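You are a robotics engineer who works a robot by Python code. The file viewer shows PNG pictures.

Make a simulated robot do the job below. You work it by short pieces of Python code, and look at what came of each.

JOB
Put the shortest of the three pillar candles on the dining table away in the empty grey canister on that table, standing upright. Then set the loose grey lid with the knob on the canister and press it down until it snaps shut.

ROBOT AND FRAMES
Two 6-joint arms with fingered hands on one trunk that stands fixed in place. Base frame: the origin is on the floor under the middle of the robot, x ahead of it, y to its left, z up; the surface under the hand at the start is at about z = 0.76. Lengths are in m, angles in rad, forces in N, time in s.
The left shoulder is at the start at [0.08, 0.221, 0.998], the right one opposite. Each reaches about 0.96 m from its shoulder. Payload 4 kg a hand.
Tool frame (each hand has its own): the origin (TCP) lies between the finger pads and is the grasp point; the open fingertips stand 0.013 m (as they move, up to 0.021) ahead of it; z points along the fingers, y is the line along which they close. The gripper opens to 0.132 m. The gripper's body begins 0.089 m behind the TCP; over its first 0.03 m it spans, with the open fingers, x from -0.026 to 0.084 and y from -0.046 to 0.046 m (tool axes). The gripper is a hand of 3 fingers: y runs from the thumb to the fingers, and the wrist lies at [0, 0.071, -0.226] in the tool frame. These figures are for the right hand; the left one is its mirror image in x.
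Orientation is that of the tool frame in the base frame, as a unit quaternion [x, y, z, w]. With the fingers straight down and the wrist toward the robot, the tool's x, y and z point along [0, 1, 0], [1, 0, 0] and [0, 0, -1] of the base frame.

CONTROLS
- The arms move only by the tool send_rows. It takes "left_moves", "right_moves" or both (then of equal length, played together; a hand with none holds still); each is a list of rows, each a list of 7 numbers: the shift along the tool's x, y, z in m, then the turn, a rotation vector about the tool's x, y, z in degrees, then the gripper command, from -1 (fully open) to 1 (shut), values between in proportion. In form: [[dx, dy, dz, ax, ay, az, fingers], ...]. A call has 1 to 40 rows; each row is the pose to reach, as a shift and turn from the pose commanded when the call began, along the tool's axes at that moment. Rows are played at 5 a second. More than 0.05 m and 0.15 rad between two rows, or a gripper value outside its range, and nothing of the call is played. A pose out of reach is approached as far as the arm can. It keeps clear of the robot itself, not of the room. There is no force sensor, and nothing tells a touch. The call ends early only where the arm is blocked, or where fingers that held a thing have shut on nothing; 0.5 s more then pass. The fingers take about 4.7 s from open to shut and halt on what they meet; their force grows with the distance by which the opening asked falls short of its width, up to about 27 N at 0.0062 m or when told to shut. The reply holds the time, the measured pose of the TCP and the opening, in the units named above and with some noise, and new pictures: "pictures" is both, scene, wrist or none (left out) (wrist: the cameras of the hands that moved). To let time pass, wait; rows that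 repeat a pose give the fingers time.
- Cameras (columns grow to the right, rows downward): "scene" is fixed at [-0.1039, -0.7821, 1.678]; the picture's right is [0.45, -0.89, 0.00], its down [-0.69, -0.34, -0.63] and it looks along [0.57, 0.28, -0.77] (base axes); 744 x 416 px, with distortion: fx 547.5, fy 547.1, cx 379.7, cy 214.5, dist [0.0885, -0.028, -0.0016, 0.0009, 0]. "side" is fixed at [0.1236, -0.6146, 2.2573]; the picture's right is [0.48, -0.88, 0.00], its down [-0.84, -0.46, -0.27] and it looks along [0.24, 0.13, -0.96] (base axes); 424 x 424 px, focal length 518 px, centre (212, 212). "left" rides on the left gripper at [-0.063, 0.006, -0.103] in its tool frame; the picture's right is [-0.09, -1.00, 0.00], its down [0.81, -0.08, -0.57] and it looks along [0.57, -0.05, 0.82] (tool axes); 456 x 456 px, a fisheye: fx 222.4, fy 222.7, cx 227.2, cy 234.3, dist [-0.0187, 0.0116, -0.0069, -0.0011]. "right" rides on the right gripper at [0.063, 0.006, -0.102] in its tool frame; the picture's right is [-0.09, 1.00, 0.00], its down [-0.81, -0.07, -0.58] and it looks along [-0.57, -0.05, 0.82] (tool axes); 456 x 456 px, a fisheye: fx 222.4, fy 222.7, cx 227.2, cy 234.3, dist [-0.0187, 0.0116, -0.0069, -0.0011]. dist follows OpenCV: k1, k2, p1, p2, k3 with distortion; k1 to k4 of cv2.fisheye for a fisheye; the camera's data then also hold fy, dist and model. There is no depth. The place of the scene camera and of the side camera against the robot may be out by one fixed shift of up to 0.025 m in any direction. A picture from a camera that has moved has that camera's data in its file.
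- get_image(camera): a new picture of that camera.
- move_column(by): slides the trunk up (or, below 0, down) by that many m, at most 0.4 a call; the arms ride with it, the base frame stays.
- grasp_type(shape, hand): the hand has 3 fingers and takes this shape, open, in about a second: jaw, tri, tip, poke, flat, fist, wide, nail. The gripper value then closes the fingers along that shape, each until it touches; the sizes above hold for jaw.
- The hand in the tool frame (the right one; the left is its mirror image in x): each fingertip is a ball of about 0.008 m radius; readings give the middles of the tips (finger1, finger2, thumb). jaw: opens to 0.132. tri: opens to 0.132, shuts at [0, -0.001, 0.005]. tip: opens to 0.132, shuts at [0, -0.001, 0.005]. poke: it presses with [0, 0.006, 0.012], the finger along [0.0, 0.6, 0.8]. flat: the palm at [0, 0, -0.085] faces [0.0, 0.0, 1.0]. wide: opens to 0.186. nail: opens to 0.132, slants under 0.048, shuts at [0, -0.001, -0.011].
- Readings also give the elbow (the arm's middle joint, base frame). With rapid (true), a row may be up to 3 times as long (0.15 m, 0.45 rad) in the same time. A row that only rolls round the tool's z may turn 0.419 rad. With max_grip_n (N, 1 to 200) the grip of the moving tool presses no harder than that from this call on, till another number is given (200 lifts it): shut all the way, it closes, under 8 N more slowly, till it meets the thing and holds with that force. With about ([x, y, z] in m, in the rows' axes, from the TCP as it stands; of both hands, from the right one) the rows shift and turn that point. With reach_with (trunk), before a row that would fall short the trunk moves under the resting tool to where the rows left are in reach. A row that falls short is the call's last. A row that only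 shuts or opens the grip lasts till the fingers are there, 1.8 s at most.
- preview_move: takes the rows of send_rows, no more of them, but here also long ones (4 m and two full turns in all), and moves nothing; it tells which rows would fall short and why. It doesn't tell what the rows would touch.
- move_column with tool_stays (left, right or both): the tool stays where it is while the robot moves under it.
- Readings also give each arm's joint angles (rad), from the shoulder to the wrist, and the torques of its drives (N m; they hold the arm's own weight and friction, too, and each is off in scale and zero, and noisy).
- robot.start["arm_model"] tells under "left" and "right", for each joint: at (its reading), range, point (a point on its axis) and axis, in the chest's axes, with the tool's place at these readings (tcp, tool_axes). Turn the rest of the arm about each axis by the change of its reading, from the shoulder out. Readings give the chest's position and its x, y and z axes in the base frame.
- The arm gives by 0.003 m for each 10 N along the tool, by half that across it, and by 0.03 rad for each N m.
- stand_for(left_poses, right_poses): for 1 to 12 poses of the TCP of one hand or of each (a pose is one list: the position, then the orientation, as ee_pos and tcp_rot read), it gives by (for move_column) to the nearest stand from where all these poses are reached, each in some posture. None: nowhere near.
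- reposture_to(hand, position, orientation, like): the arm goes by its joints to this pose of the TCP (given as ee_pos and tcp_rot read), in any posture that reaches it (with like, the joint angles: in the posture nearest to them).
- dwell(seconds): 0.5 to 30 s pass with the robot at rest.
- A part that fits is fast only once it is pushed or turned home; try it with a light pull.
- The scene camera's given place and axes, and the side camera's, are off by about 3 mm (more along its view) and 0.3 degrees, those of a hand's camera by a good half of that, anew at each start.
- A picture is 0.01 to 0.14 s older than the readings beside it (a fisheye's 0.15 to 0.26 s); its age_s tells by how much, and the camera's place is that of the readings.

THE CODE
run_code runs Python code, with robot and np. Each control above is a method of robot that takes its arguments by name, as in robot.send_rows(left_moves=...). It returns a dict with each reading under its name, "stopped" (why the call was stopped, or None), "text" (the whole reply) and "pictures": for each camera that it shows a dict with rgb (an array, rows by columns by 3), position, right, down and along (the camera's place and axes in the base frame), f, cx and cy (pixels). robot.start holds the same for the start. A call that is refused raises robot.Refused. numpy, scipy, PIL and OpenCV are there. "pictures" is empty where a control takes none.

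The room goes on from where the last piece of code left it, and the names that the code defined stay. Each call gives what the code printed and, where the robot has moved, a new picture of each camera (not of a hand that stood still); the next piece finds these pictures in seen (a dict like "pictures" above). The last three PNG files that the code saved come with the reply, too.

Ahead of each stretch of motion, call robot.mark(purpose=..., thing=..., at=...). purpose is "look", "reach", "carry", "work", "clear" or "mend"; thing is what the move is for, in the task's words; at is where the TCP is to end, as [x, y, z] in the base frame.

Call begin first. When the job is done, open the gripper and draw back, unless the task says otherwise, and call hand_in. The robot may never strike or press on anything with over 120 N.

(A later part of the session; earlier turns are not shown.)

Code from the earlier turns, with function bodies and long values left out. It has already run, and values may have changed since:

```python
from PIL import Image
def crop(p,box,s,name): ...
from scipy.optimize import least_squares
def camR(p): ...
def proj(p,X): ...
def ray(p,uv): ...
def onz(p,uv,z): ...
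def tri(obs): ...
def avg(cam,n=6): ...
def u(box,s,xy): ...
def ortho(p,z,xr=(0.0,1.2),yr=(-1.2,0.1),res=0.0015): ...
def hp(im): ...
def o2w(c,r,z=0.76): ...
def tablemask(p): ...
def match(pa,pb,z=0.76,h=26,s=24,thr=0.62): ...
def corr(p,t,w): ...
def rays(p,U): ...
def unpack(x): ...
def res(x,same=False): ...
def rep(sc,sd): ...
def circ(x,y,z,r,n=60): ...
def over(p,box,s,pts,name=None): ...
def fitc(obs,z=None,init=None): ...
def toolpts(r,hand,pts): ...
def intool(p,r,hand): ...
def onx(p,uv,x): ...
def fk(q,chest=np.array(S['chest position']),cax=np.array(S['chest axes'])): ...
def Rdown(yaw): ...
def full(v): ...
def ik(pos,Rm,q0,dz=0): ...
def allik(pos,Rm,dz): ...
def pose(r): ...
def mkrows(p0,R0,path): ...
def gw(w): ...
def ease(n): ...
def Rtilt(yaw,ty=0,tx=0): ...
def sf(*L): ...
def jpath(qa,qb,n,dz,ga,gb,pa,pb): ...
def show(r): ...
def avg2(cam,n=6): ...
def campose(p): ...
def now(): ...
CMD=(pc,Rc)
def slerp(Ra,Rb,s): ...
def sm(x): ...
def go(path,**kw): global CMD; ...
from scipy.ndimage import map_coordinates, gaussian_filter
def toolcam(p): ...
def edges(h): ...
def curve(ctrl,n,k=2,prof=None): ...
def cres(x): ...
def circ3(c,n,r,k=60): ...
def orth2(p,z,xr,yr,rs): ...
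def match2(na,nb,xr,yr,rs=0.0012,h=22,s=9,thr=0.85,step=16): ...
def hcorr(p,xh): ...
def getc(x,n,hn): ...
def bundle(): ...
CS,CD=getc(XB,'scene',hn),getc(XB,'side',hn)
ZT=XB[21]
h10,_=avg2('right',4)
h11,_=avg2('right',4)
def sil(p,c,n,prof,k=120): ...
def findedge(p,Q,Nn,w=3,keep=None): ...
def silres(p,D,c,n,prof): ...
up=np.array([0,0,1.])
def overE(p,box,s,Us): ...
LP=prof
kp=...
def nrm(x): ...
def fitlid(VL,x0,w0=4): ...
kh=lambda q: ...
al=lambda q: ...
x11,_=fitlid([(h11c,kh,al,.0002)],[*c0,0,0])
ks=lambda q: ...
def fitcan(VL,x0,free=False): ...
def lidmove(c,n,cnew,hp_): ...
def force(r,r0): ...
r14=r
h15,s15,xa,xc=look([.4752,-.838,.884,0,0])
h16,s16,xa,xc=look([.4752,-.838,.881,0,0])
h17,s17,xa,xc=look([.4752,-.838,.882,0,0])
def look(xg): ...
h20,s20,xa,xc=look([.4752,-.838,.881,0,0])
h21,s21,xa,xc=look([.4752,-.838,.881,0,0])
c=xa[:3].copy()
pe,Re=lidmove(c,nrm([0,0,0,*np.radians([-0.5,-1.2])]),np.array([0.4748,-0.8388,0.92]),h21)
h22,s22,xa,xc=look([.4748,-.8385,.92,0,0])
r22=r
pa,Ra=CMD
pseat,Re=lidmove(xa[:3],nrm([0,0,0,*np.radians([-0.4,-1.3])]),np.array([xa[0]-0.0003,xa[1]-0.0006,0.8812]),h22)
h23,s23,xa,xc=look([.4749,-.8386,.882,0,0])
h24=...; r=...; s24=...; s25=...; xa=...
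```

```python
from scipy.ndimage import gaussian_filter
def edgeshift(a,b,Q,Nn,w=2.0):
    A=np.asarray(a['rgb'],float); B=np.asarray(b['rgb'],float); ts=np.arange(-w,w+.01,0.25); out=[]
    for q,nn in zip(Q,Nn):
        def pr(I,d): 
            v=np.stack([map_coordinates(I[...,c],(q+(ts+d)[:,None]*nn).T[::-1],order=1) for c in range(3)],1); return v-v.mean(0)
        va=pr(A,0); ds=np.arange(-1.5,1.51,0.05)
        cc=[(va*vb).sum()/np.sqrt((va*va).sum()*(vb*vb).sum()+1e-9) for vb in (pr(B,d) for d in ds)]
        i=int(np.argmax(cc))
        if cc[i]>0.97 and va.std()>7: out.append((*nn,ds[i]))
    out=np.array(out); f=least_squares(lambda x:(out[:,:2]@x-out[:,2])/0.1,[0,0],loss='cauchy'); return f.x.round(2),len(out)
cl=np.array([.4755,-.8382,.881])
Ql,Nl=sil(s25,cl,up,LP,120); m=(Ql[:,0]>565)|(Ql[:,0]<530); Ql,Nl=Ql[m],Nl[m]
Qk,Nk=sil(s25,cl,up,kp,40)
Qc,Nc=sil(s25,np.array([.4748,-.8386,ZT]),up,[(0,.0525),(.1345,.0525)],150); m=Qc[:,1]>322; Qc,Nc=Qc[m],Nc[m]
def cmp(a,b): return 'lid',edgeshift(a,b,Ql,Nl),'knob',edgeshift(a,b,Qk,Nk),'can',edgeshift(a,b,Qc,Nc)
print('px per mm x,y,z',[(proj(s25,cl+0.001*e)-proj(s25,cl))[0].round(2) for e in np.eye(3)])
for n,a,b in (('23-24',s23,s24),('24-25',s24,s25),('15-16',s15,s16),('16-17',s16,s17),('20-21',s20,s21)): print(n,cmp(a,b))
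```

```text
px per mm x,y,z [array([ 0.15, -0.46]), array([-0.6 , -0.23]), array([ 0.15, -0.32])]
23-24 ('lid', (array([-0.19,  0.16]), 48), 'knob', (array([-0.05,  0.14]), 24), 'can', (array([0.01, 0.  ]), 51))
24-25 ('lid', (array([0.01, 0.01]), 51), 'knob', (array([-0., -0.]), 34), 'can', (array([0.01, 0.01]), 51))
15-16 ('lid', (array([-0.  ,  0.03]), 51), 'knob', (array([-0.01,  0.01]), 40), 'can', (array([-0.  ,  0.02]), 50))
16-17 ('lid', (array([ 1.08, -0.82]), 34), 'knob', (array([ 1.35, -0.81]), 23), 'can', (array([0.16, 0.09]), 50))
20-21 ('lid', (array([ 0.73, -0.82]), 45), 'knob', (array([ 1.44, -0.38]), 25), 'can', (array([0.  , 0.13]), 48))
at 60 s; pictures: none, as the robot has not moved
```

```python
robot.mark(purpose='work',thing='grey lid with the knob',at=list(map(float,pseat)))
steps=[]
for d in (0.002,0.0005,-0.0008):
    r=robot.send_rows(right_moves=mkrows(*CMD,[(pseat+[0,0,-d],Re,1.0)])); CMD=(pseat+[0,0,-d],Re)
    s=corr(avg('scene',6),*CS); c_=cmp(s25,s); F=force(r,r22); steps.append((d,r,s))
    print(d,r['stopped'],r['right_joint torques'],F,((now()[0]-CMD[0])*1000).round(1),c_)
    if np.abs(c_[1][0][1])>0.2 or F[2]>1.8: break
```

```text
0.002 None [-0.04, 24.02, -0.8, 5.57, -1.08, -0.21, -0.24] [-1.  -0.7 -2.3] [-0.  -0.1 -2.1] ('lid', (array([0.01, 0.  ]), 53), 'knob', (array([-0., -0.]), 39), 'can', (array([-0.,  0.]), 52))
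0.0005 None [0.49, 25.59, -0.71, 6.07, -1.14, -0.31, -0.25] [-1.4 -1.2 -0.4] [ 0.3 -0.9 -2. ] ('lid', (array([0.1 , 0.01]), 52), 'knob', (array([0.1 , 0.07]), 36), 'can', (array([ 0.01, -0.  ]), 52))
-0.0008 None [0.1, 25.35, -0.69, 6.02, -1.07, -0.16, -0.23] [-1.4 -0.4 -0.6] [-0.3 -0.2 -2.8] ('lid', (array([ 0.17, -0.11]), 51), 'knob', (array([ 0.29, -0.12]), 27), 'can', (array([0.03, 0.01]), 52))
at 61 s; pictures: scene, side
```

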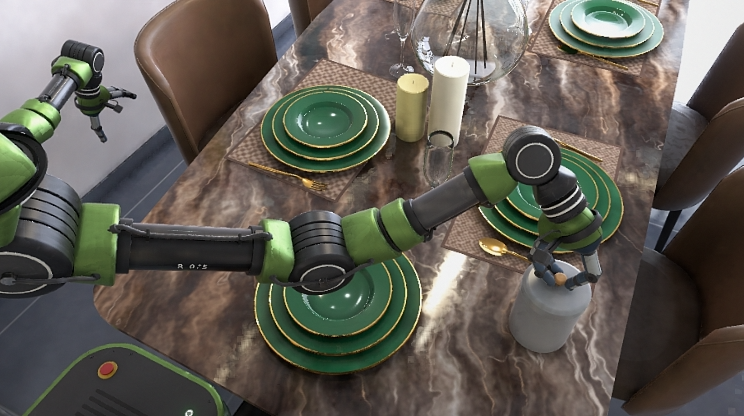

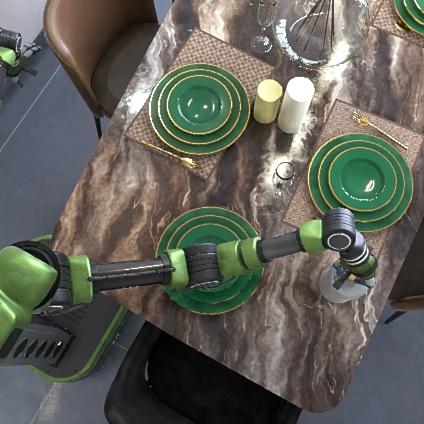

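```python
robot.mark(purpose='work',thing='grey lid with the knob',at=list(map(float,pseat)))
for d in (-0.0019,-0.003):
    r=robot.send_rows(right_moves=mkrows(*CMD,[(pseat+[0,0,-d],Re,1.0)])); CMD=(pseat+[0,0,-d],Re)
    s=corr(avg('scene',6),*CS); c_=cmp(s25,s); F=force(r,r22); steps.append((d,r,s))
    print(d,r['stopped'],r['right_joint torques'],F,((now()[0]-CMD[0])*1000).round(1),c_)
    if np.abs(c_[1][0][1])>0.33 or F[2]>1.5: break
```

```text
-0.0019 None [0.58, 25.93, -0.77, 6.18, -1.09, -0.27, -0.23] [-1.6 -1.1  0. ] [-0.2 -0.2 -1.6] ('lid', (array([ 0.38, -0.35]), 47), 'knob', (array([ 1.05, -0.41]), 28), 'can', (array([0.02, 0.01]), 52))
at 62 s; pictures: scene, side
```

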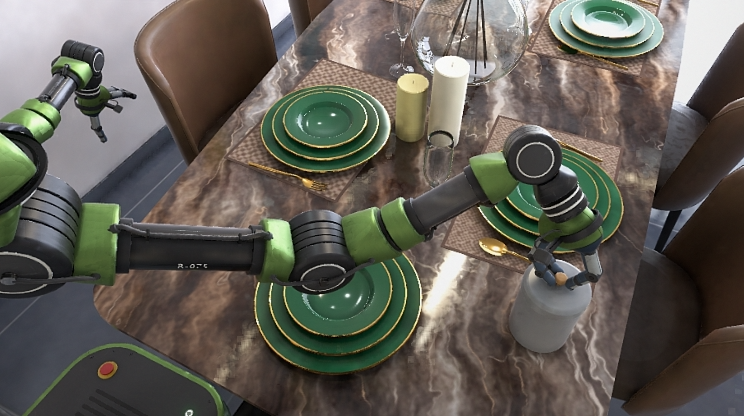

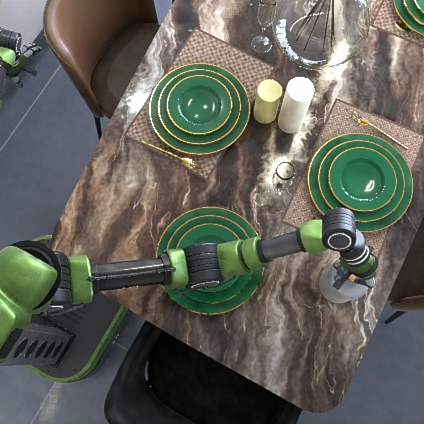

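```python
for n,a,b in (('16-20',s16,s20),('16-24',s16,s24),('20-24',s20,s24)): print(n,cmp(a,b))
def enh(p,box,s,lo,hi):
    q=dict(p,rgb=(np.asarray(p['rgb'],float)-lo)/(hi-lo)*255); return over(q,box,s,[])
Image.fromarray(np.hstack([enh(s,(505,245,605,335),7,60,170) for s in (s22,s24)])).save('a.png')
Image.fromarray(np.vstack([enh(h,(140,100,330,190),6,70,170) for h in (h10,h24)])).save('b.png')
```

```text
16-20 ('lid', (array([0.11, 0.12]), 51), 'knob', (array([0.12, 0.09]), 30), 'can', (array([0.14, 0.12]), 50))
16-24 ('lid', (array([0.13, 0.28]), 44), 'knob', (array([0.03, 0.13]), 29), 'can', (array([0.16, 0.28]), 47))
20-24 ('lid', (array([0.01, 0.11]), 45), 'knob', (array([-0.  ,  0.09]), 35), 'can', (array([0.01, 0.17]), 48))
at 62 s; pictures: a.png, b.png
```

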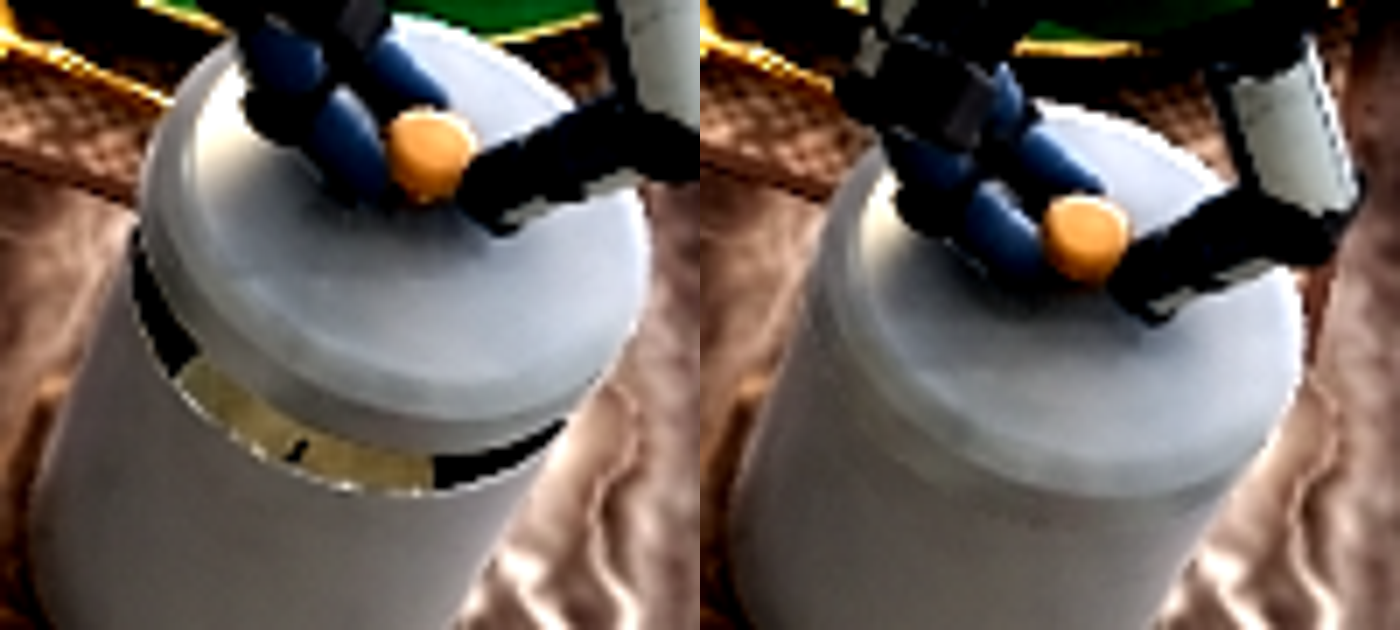

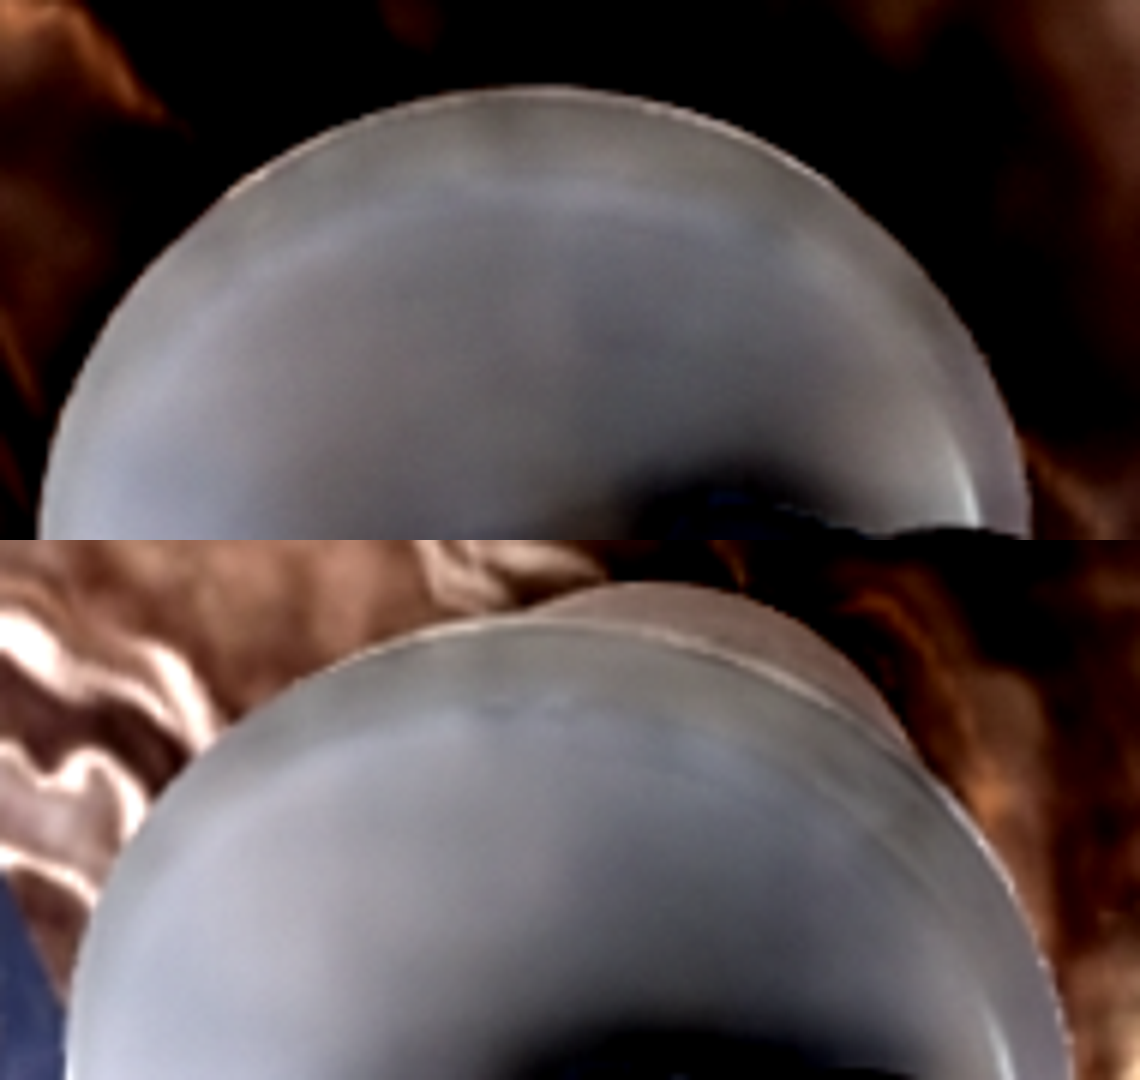

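```python
pa,Ra=CMD
robot.mark(purpose='work',thing='grey lid with the knob',at=list(map(float,pseat)))
r=go([(pa+np.array([0,0,0.055])*s,Ra,1.0) for s in (0.08,0.22,0.45,0.75,1)])
h26,s26,xa,xc=look([.4748,-.8385,.937,0,-0.02])
pa,Ra=CMD
tl=np.degrees(xa[3:])-[-0.25,0.45]
pseat,Re=lidmove(xa[:3],nrm([0,0,0,*np.radians(tl)]),np.array([0.4749,-0.8389,0.8812]),h26)
r=go([(pa+(pseat-pa)*[min(1,2*s),min(1,2*s),s],slerp(Ra,Re,min(1,2*s)),1.0) for s in (0.15,0.35,0.55,0.67)])
h27,s27,xa,xc=look([.4749,-.8386,.90,0,0])
```

```text
stopped None
time_s 63.4
right_ee_pos [0.4744, -0.839, 0.9782]
right_tcp_rot [0.102, 0.991, -0.082, -0.019]
right_grip_width 0.0168
right_fingertips [[0.0119, 0.0108, 0.0021], [-0.0125, 0.0099, 0.0028], [-0.0003, -0.0157, 0.0025]]
right_joint angles [0.888, 1.168, 0.0, 1.016, 2.499, 1.557, 0.677]
right_joint torques [-0.45, 26.12, -0.77, 5.89, -0.71, -0.29, -0.09]
right_elbow [0.3067, -0.5015, 1.0249]
chest position [0.0035, -0.0009, 1.1378]
err mm [-1.1  0.6 -2.7] deg [-0.11  0.06 -0.28]
lid [ 0.4738 -0.8379  0.9396] tilt deg [ 0.0756 -0.4601] 0.7027061435910513
lid [ 0.4738 -0.8382  0.9389] tilt deg [ 0.2502 -0.3856] 0.8037579473151499
can [ 0.4747 -0.8387] 1.0949619827421593 0.44678007065819536 [128]
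stopped None
time_s 64.8
right_ee_pos [0.4767, -0.8397, 0.939]
right_tcp_rot [0.104, 0.99, -0.089, -0.014]
right_grip_width 0.0158
right_fingertips [[0.0119, 0.0108, 0.0021], [-0.012, 0.0084, 0.002], [-0.0001, -0.0157, 0.0036]]
right_joint angles [0.887, 1.093, 0.0, 1.049, 2.492, 1.511, 0.714]
right_joint torques [-0.2, 25.25, -0.72, 6.36, -0.64, -0.24, -0.13]
right_elbow [0.2992, -0.4913, 0.9988]
chest position [0.0035, -0.0009, 1.1379]
err mm [-1.6  0.1 -2.4] deg [-0.14  0.07 -0.01]
lid [ 0.4745 -0.8391  0.9007] tilt deg [-0.5483 -0.4557] 0.6629337631625966
lid [ 0.4726 -0.8384  0.9036] tilt deg [-1.5914  0.4415] 1.4069948596555593
can [ 0.4747 -0.8387] 1.113486271978719 0.4511148953055313 [130]
at 65 s; pictures: scene, right, side, a.png, b.png
```

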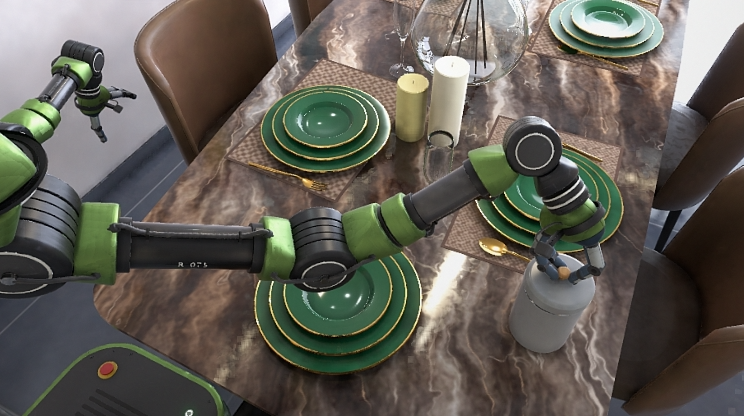

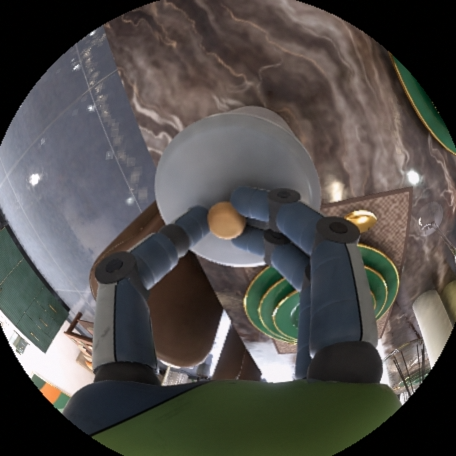

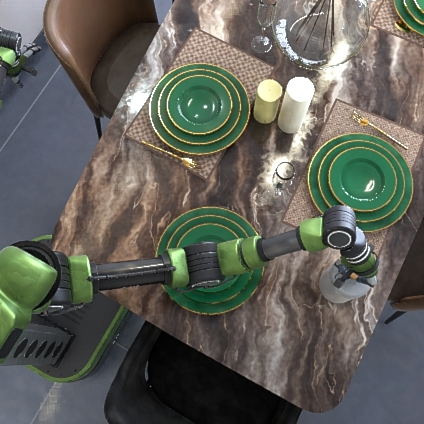

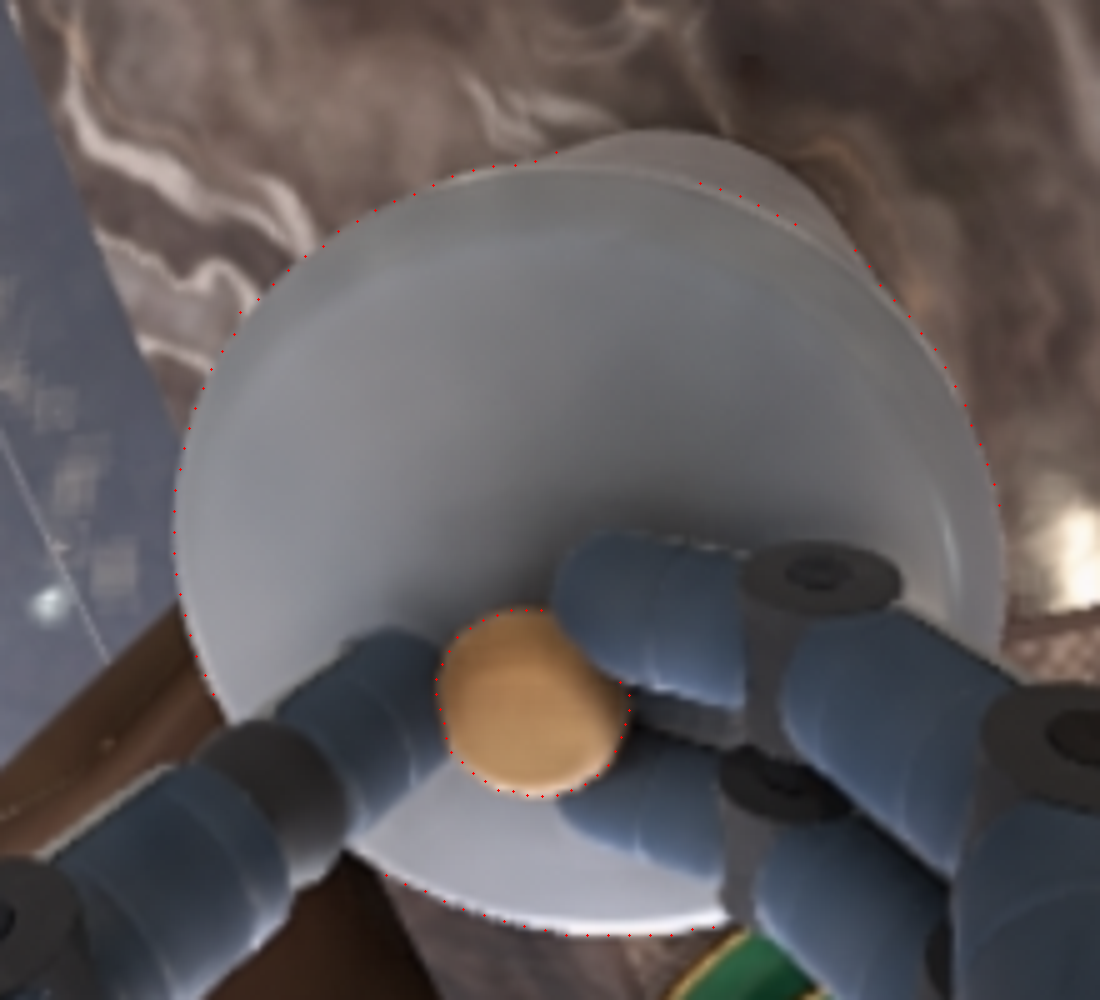

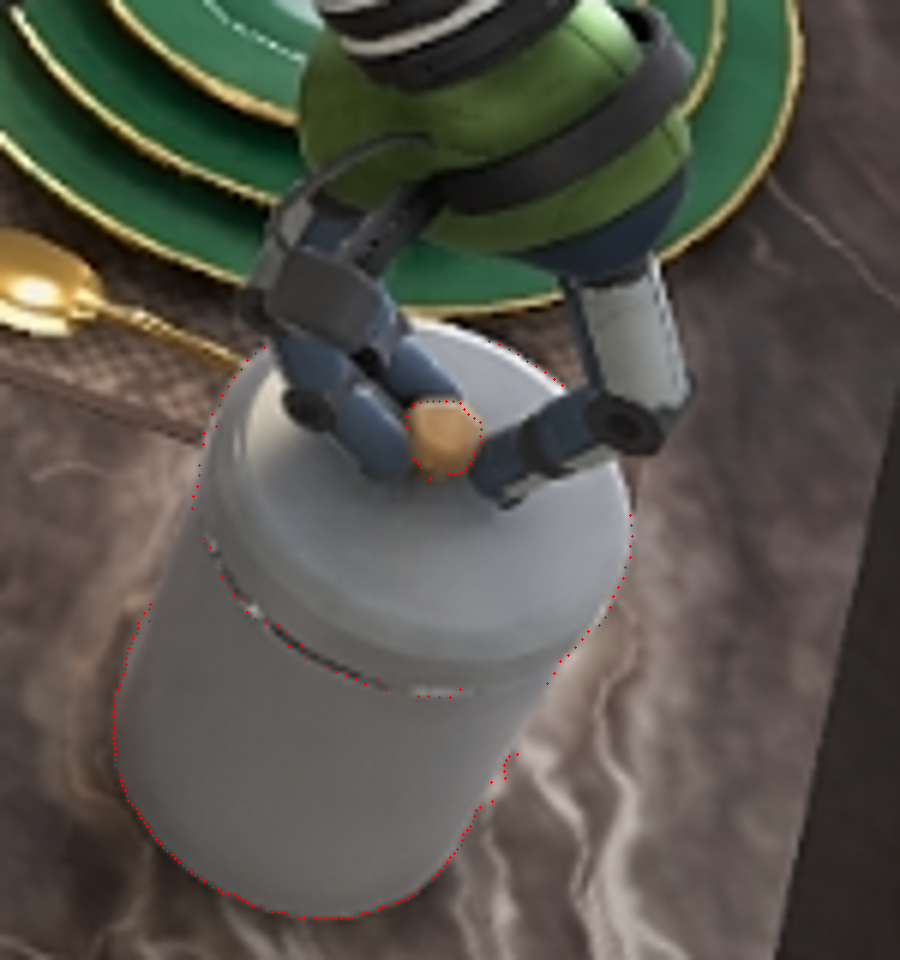

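```python
pa,Ra=CMD
ps=pseat+[0.0002,0.0002,0.0005]
robot.mark(purpose='carry',thing='grey lid with the knob',at=list(map(float,ps)))
r=go([(pa+(ps-pa)*s,Ra,1.0) for s in (0.2,0.5,0.8,1)])
print('force',force(r,r22)); s28=corr(avg('scene',6),*CS); print(cmp(s25,s28))
if force(r,r22)[2]>-6:
    R0_=Rtilt(78,0); pp=np.array([0.4757,-0.8383,0.9265])
    robot.mark(purpose='work',thing='grey lid with the knob',at=[0.475,-0.8385,0.915])
    r=go([(ps,Ra,gw(0.032))]+[(ps+(pp-ps)*s,slerp(Ra,R0_,s),gw(0.032+0.028*s)) for s in ease(5)],max_grip_n=200)
    r29=r
    h29,s29,xa,xc=look([.4749,-.8386,.881,0,0]); print(cmp(s25,s29))
```

```text
stopped None
time_s 66.0
right_ee_pos [0.4749, -0.84, 0.9211]
right_tcp_rot [0.105, 0.99, -0.089, -0.014]
right_grip_width 0.0157
right_fingertips [[0.0119, 0.0108, 0.0021], [-0.012, 0.0084, 0.002], [-0.0001, -0.0157, 0.0036]]
right_joint angles [0.887, 1.066, 0.0, 1.045, 2.491, 1.489, 0.731]
right_joint torques [-0.93, 24.18, -0.73, 5.98, -0.71, -0.48, 0.05]
right_elbow [0.297, -0.4886, 0.9881]
chest position [0.0034, -0.0005, 1.1379]
err mm [-2.   1.2 -1.6] deg [-0.21  0.01  0.08]
force [ 0.7 -1.  -2.3]
('lid', (array([ 0.55, -0.28]), 50), 'knob', (array([ 0.95, -0.09]), 29), 'can', (array([0.01, 0.05]), 52))
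stopped None
time_s 68.6
right_ee_pos [0.474, -0.837, 0.9225]
right_tcp_rot [0.104, 0.995, 0.002, -0.001]
right_grip_width 0.0617
right_fingertips [[0.012, 0.0392, 0.0054], [-0.0123, 0.0393, 0.005], [0.0002, -0.0389, 0.0038]]
right_joint angles [0.934, 1.171, 0.0, 0.881, 2.642, 1.552, 0.728]
right_joint torques [-0.37, 26.01, -0.88, 5.81, -0.5, -0.28, -0.03]
right_elbow [0.2955, -0.5103, 1.0255]
chest position [0.0033, -0.0007, 1.1378]
err mm [-0.2  0.9 -3.1] deg [-0.34  0.07  0.09]
lid [ 0.4765 -0.8416  0.882 ] tilt deg [-0.2154 -0.0648] 0.6779696687190129
lid [ 0.4807 -0.8424  0.8749] tilt deg [-0.497   0.9468] 0.9723516255344169
can [ 0.4756 -0.8418] 1.1365421676026721 0.5881900152428695 [135]
('lid', (array([1.85, 0.36]), 20), 'knob', (array([ 0.06, -1.23]), 5), 'can', (array([1.73, 0.35]), 40))
at 69 s; pictures: scene, right, side, a.png, b.png
```

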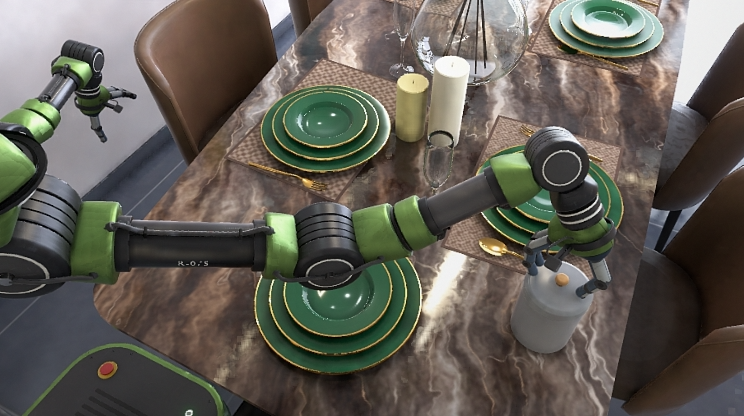

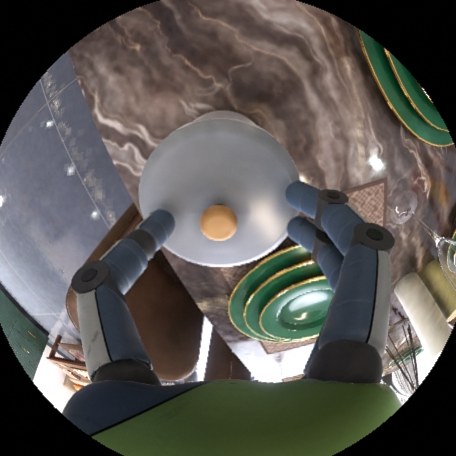

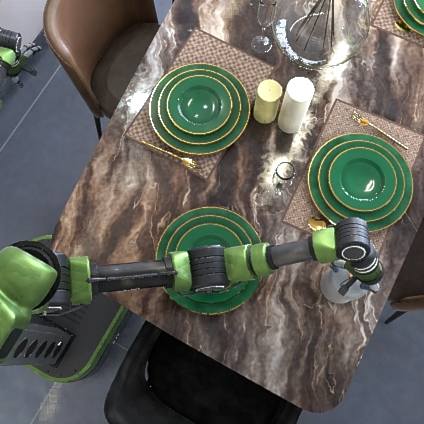

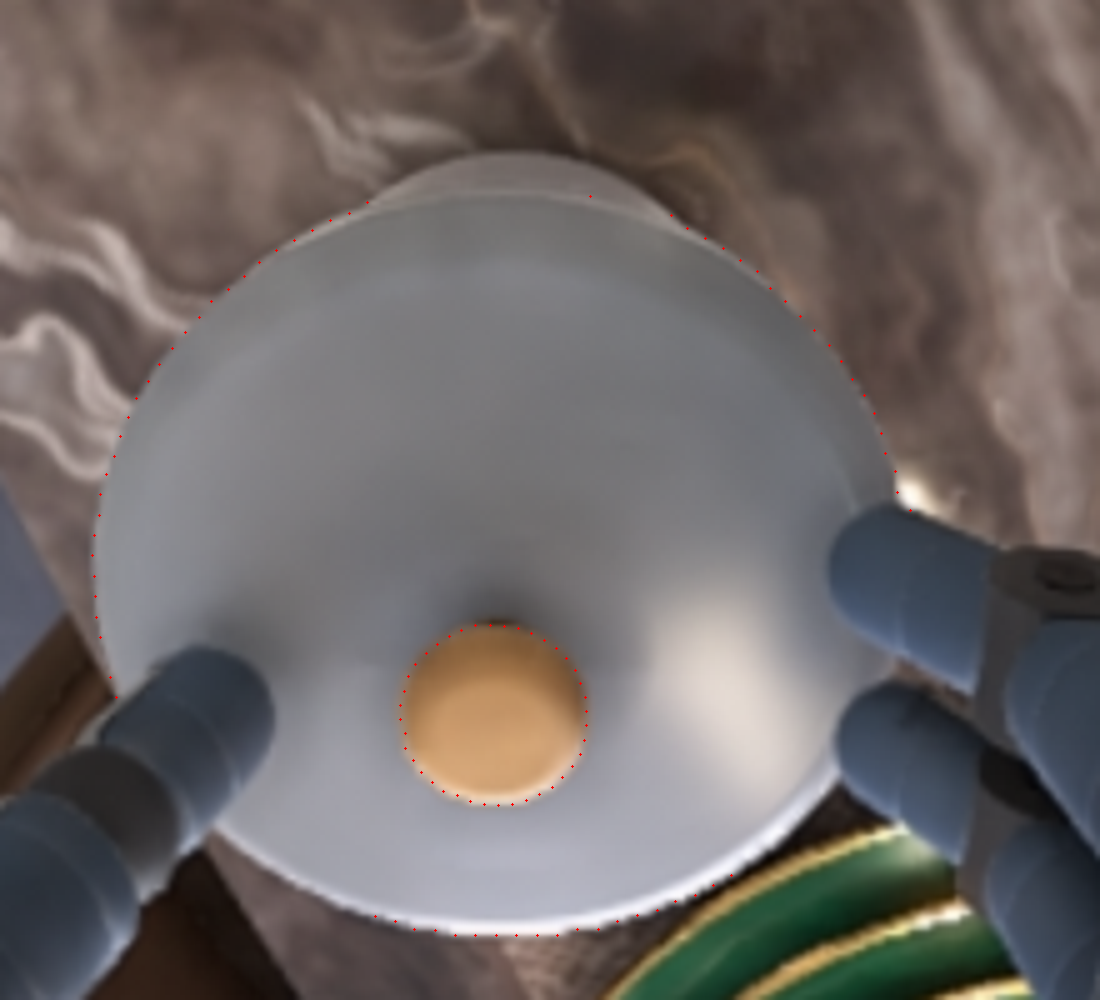

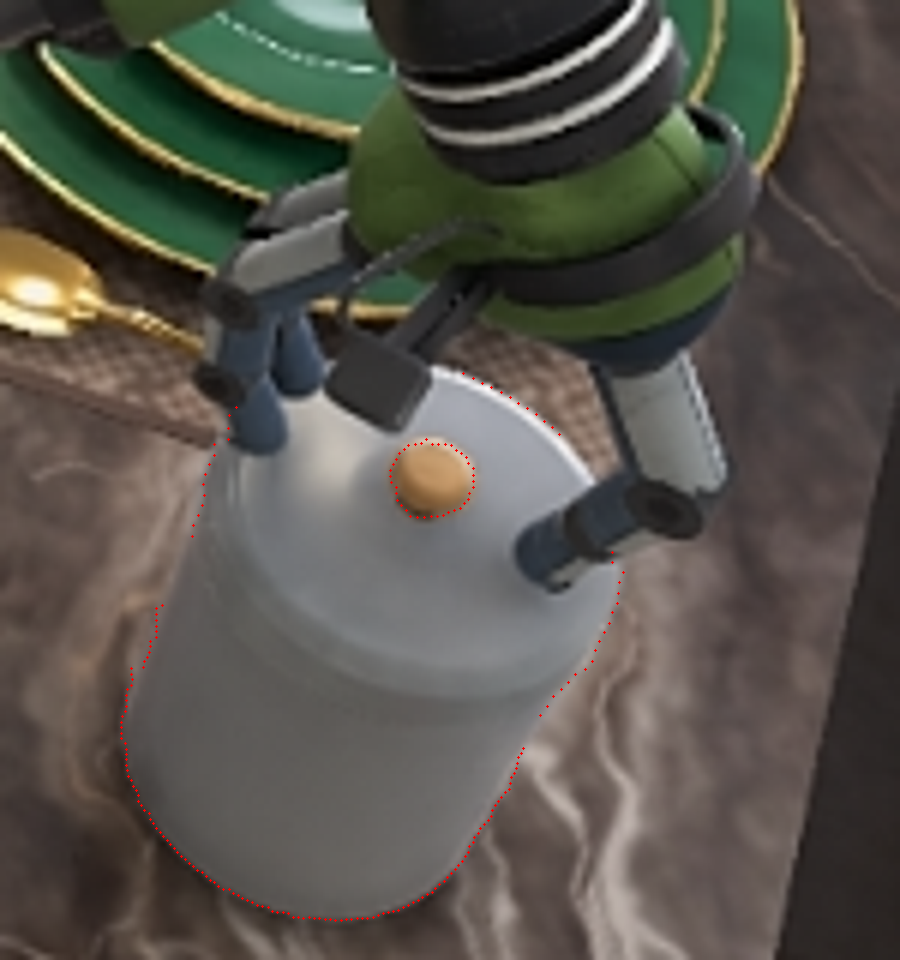

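```python
cl=np.array([.4763,-.8415,.881])
Ql,Nl=sil(s29,cl,up,LP,120); m=(Ql[:,0]>565)|(Ql[:,0]<530); Ql,Nl=Ql[m],Nl[m]
Qk,Nk=sil(s29,cl,up,kp,40)
Qc,Nc=sil(s29,np.array([.4756,-.8418,ZT]),up,[(0,.0525),(.1345,.0525)],150); m=Qc[:,1]>322; Qc,Nc=Qc[m],Nc[m]
pa,Ra=CMD; pt=pa+[0.0006,-0.0048,-0.0085]; g6=gw(0.06)
robot.mark(purpose='work',thing='grey lid with the knob',at=[0.476,-0.842,0.914])
r=go([(pa+(pt-pa)*[1,1,0.4],Ra,g6),(pt,Ra,g6)]+[(pt+[0,0,-d],Ra,g6) for d in (0.004,0.009,0.014)])
s30=corr(avg('scene',6),*CS); print('force',force(r,r29),cmp(s29,s30))
if not r['stopped'] and abs(r['right_fingertips'][2][2]-0.0038)<0.004:
    r=go([(pt+[0,0,-d],Ra,g6) for d in (0.02,0.026,0.031,0.035)])
    h31,s31,xa,xc=look([.476,-.8416,.881,0,0]); print('force',force(r,r29),cmp(s29,s31))
```

```text
stopped None
time_s 70.2
right_ee_pos [0.4744, -0.8415, 0.9145]
right_tcp_rot [0.105, 0.994, 0.006, 0.004]
right_grip_width 0.0604
right_fingertips [[0.012, 0.0381, 0.0051], [-0.0122, 0.0379, 0.0048], [0.0002, -0.0389, 0.0038]]
right_joint angles [0.941, 1.185, 0.0, 0.822, 2.656, 1.51, 0.747]
right_joint torques [-0.47, 12.04, -0.66, 0.81, 0.26, 0.14, 0.02]
right_elbow [0.292, -0.5112, 1.0329]
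chest position [0.0014, 0.0021, 1.1362]
err mm [-0.2  1.8 12. ] deg [-0.73 -0.56 -0.03]
force [  1.3  -1.9 -18.6] ('lid', (array([ 0.02, -0.01]), 40), 'knob', (array([-0.  ,  0.01]), 28), 'can', (array([-0.,  0.]), 52))
stopped None
time_s 71.6
right_ee_pos [0.4742, -0.8411, 0.9146]
right_tcp_rot [0.105, 0.994, 0.006, 0.012]
right_grip_width 0.0604
right_fingertips [[0.012, 0.0381, 0.0051], [-0.0123, 0.038, 0.005], [0.0002, -0.0389, 0.0038]]
right_joint angles [0.946, 1.189, 0.0, 0.801, 2.667, 1.491, 0.759]
right_joint torques [0.64, -11.01, -0.8, -8.09, 1.15, 1.43, -0.36]
right_elbow [0.2922, -0.5167, 1.0332]
chest position [-0.0014, 0.007, 1.1366]
err mm [-1.3  2.7 33.7] deg [-0.76 -1.24 -0.05]
lid [ 0.4759 -0.8407  0.8829] tilt deg [-0.4259  0.192 ] 0.7405230052837802
lid [ 0.4809 -0.8423  0.8748] tilt deg [-0.2431  1.1082] 1.0990830007204013
can [ 0.4756 -0.8418] 1.0415924655755167 0.47182394585156 [133]
force [  0.7  -3.7 -48.5] ('lid', (array([-0.  , -0.01]), 41), 'knob', (array([-0.16, -0.08]), 29), 'can', (array([-0.  ,  0.02]), 52))
at 72 s; pictures: scene, right, left, side, a.png, b.png
```

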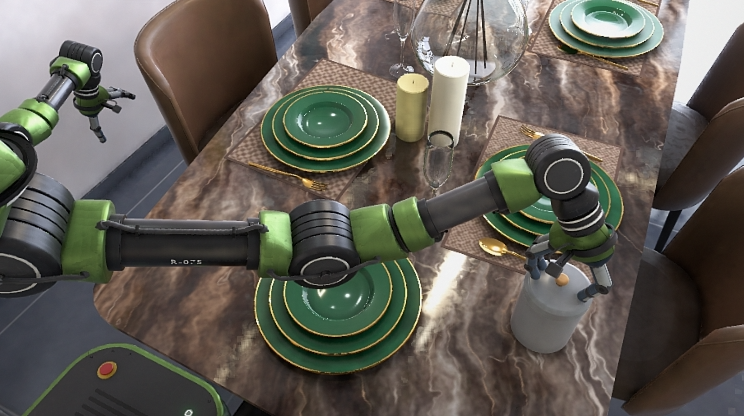

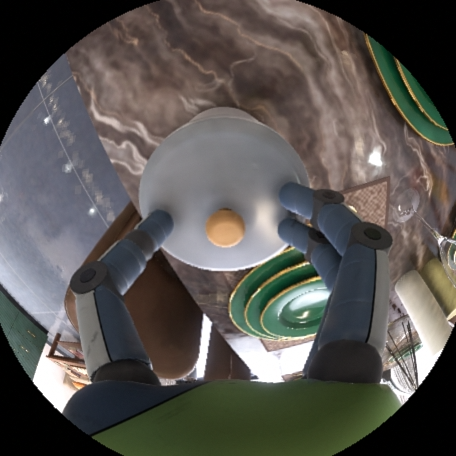

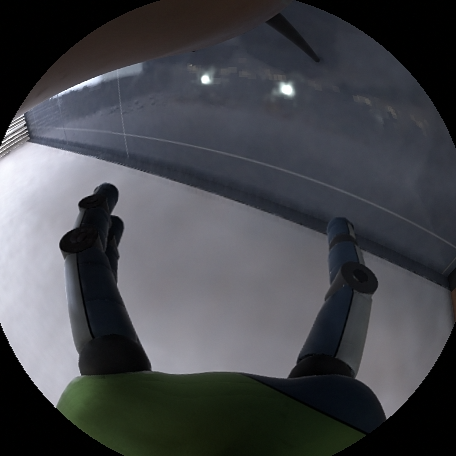

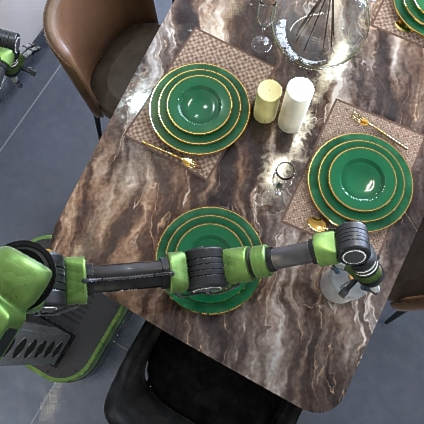

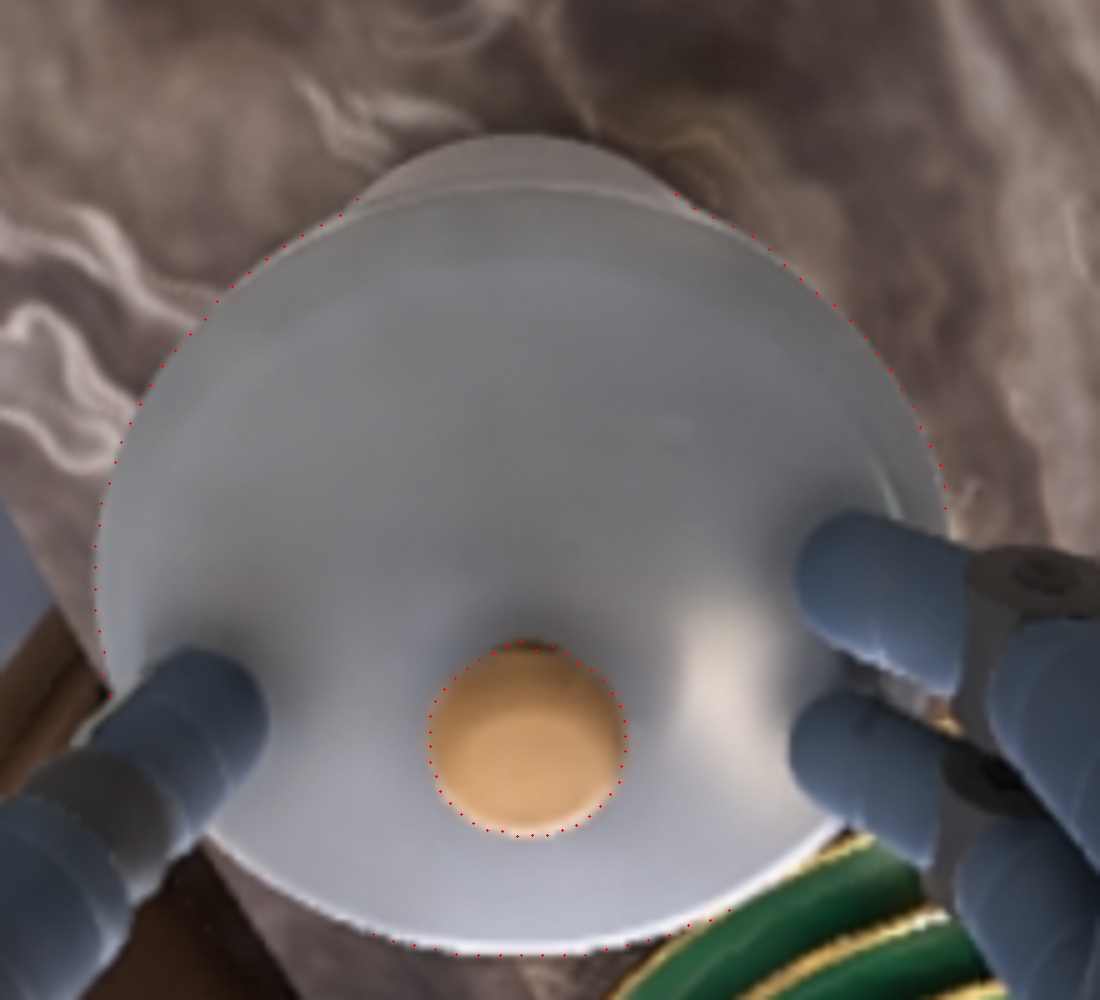

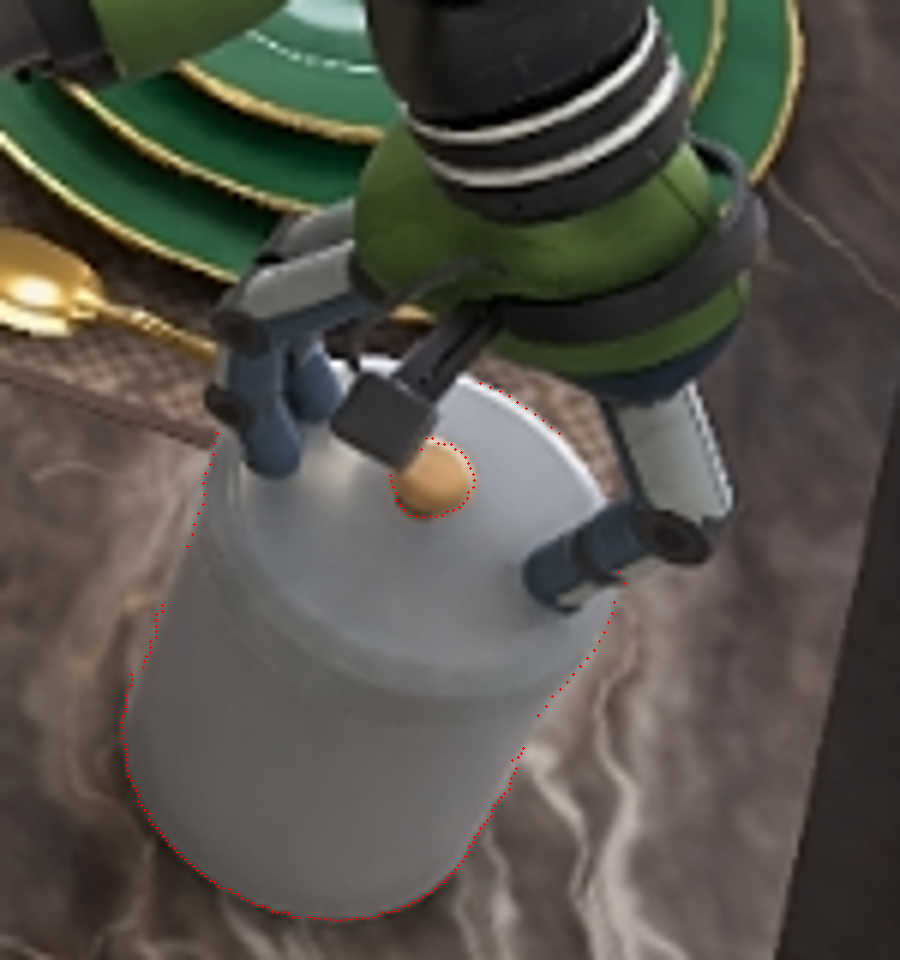

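```python
robot.mark(purpose='work',thing='grey lid with the knob',at=[0.476,-0.842,0.914])
r=go([(pt+[0,0,-d],Ra,g6) for d in (0.039,0.043)])
s32=corr(avg('scene',6),*CS); print('force',force(r,r29),cmp(s29,s32))
if not r['stopped']:
    pk_=pt+[0.0,-0.002,0.0075]
    r=go([(pt+[0,0,-d],Ra,g6) for d in (0.034,0.024,0.014,0.005,-0.003)]+[(pk_,Ra,gw(0.054)),(pk_,Ra,gw(0.030))])
    r33=r
    h33,s33,xa,xc=look([.476,-.8416,.881,0,0]); print('force',force(r,r29),cmp(s29,s33))
    pc,Rc=campose(h33); print('knob in tool',Rc.T@(xa[:3]+[0,0,0.038]-pc)); pc,Rc=campose(h11); print('first grip',Rc.T@(x11[:3]+[0,0,0.038]-pc))
```

```text
stopped stopped in row 2 (right hand): the arm was blocked; the commanded pose is now the measured one
time_s 72.7
right_ee_pos [0.4749, -0.8469, 0.9154]
right_tcp_rot [0.103, 0.994, 0.021, 0.01]
right_grip_width 0.0637
right_fingertips [[0.0119, 0.0417, 0.0073], [-0.0125, 0.0425, 0.0066], [-0.0008, -0.0385, 0.0041]]
right_joint angles [0.953, 1.218, 0.0, 0.766, 2.688, 1.501, 0.749]
right_joint torques [-2.36, 16.86, -0.7, 3.37, 0.39, -1.01, 0.83]
right_elbow [0.291, -0.52, 1.0425]
chest position [0.0016, 0.0004, 1.1351]
err mm [-2.  -3.4 41.7] deg [-2.43 -1.04 -0.23]
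force [  6.   -4.5 -13.4] ('lid', (array([ 0.06, -0.09]), 37), 'knob', (array([ 0.03, -0.06]), 21), 'can', (array([-0., -0.]), 52))
at 73 s; pictures: scene, right, left, side
```

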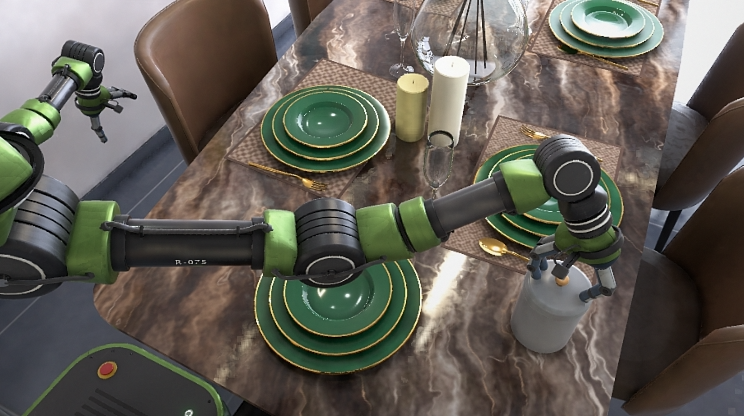

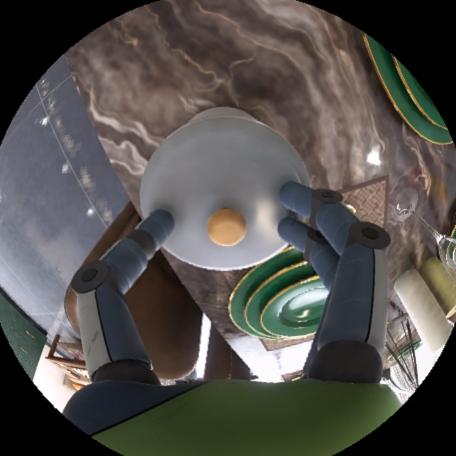

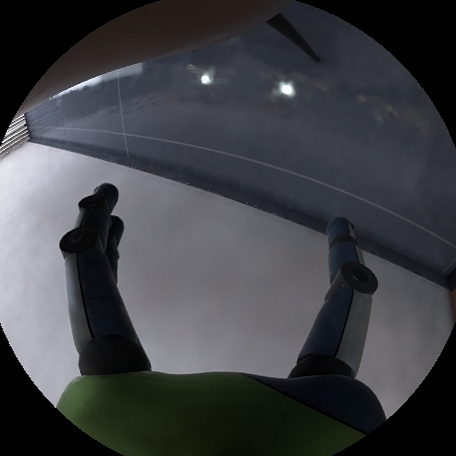

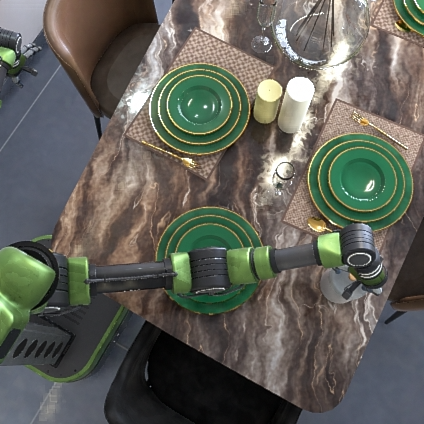

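```python
CMD=now(); pa,Ra=CMD
robot.mark(purpose='reach',thing='grey lid with the knob',at=[0.476,-0.843,0.922])
r=go([(pa+[0,0,d],Ra,g6) for d in (0.006,0.012,0.017)])
h33,s33,xa,xc=look([.476,-.8416,.881,0,0]); print('force',force(r,r29),cmp(s29,s33))
pc,Rc=campose(h33); print('knob in tool',Rc.T@(xa[:3]+[0,0,0.038]-pc)); pc,Rc=campose(h11); print('first grip',Rc.T@(x11[:3]+[0,0,0.038]-pc))
```

```text
stopped None
time_s 74.0
right_ee_pos [0.4784, -0.8472, 0.9271]
right_tcp_rot [0.105, 0.994, 0.01, 0.01]
right_grip_width 0.0591
right_fingertips [[0.012, 0.038, 0.006], [-0.0125, 0.0384, 0.0049], [-0.0005, -0.039, 0.0042]]
right_joint angles [0.946, 1.216, 0.0, 0.803, 2.67, 1.517, 0.745]
right_joint torques [-0.29, 25.68, -0.67, 6.25, -0.51, -0.28, -0.13]
right_elbow [0.293, -0.5179, 1.0446]
chest position [0.0034, -0.0017, 1.1374]
err mm [ 4.4 -1.5 -5.6] deg [1.17 0.02 0.14]
lid [ 0.4773 -0.8419  0.8827] tilt deg [-0.285  -0.0466] 0.6091358497843126
lid [ 0.4807 -0.842   0.8759] tilt deg [-0.5862  0.0858] 0.9828548319727275
can [ 0.476  -0.8419] 1.273507209942649 0.538282631380183 [134]
force [-0.1 -0.  -0.1] ('lid', (array([ 0.15, -0.17]), 43), 'knob', (array([0.09, 0.01]), 27), 'can', (array([ 0.09, -0.14]), 52))
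knob in tool [0.0027 0.0055 0.0075]
first grip [0.001  0.0041 0.0024]
at 74 s; pictures: scene, right, side, a.png, b.png
```

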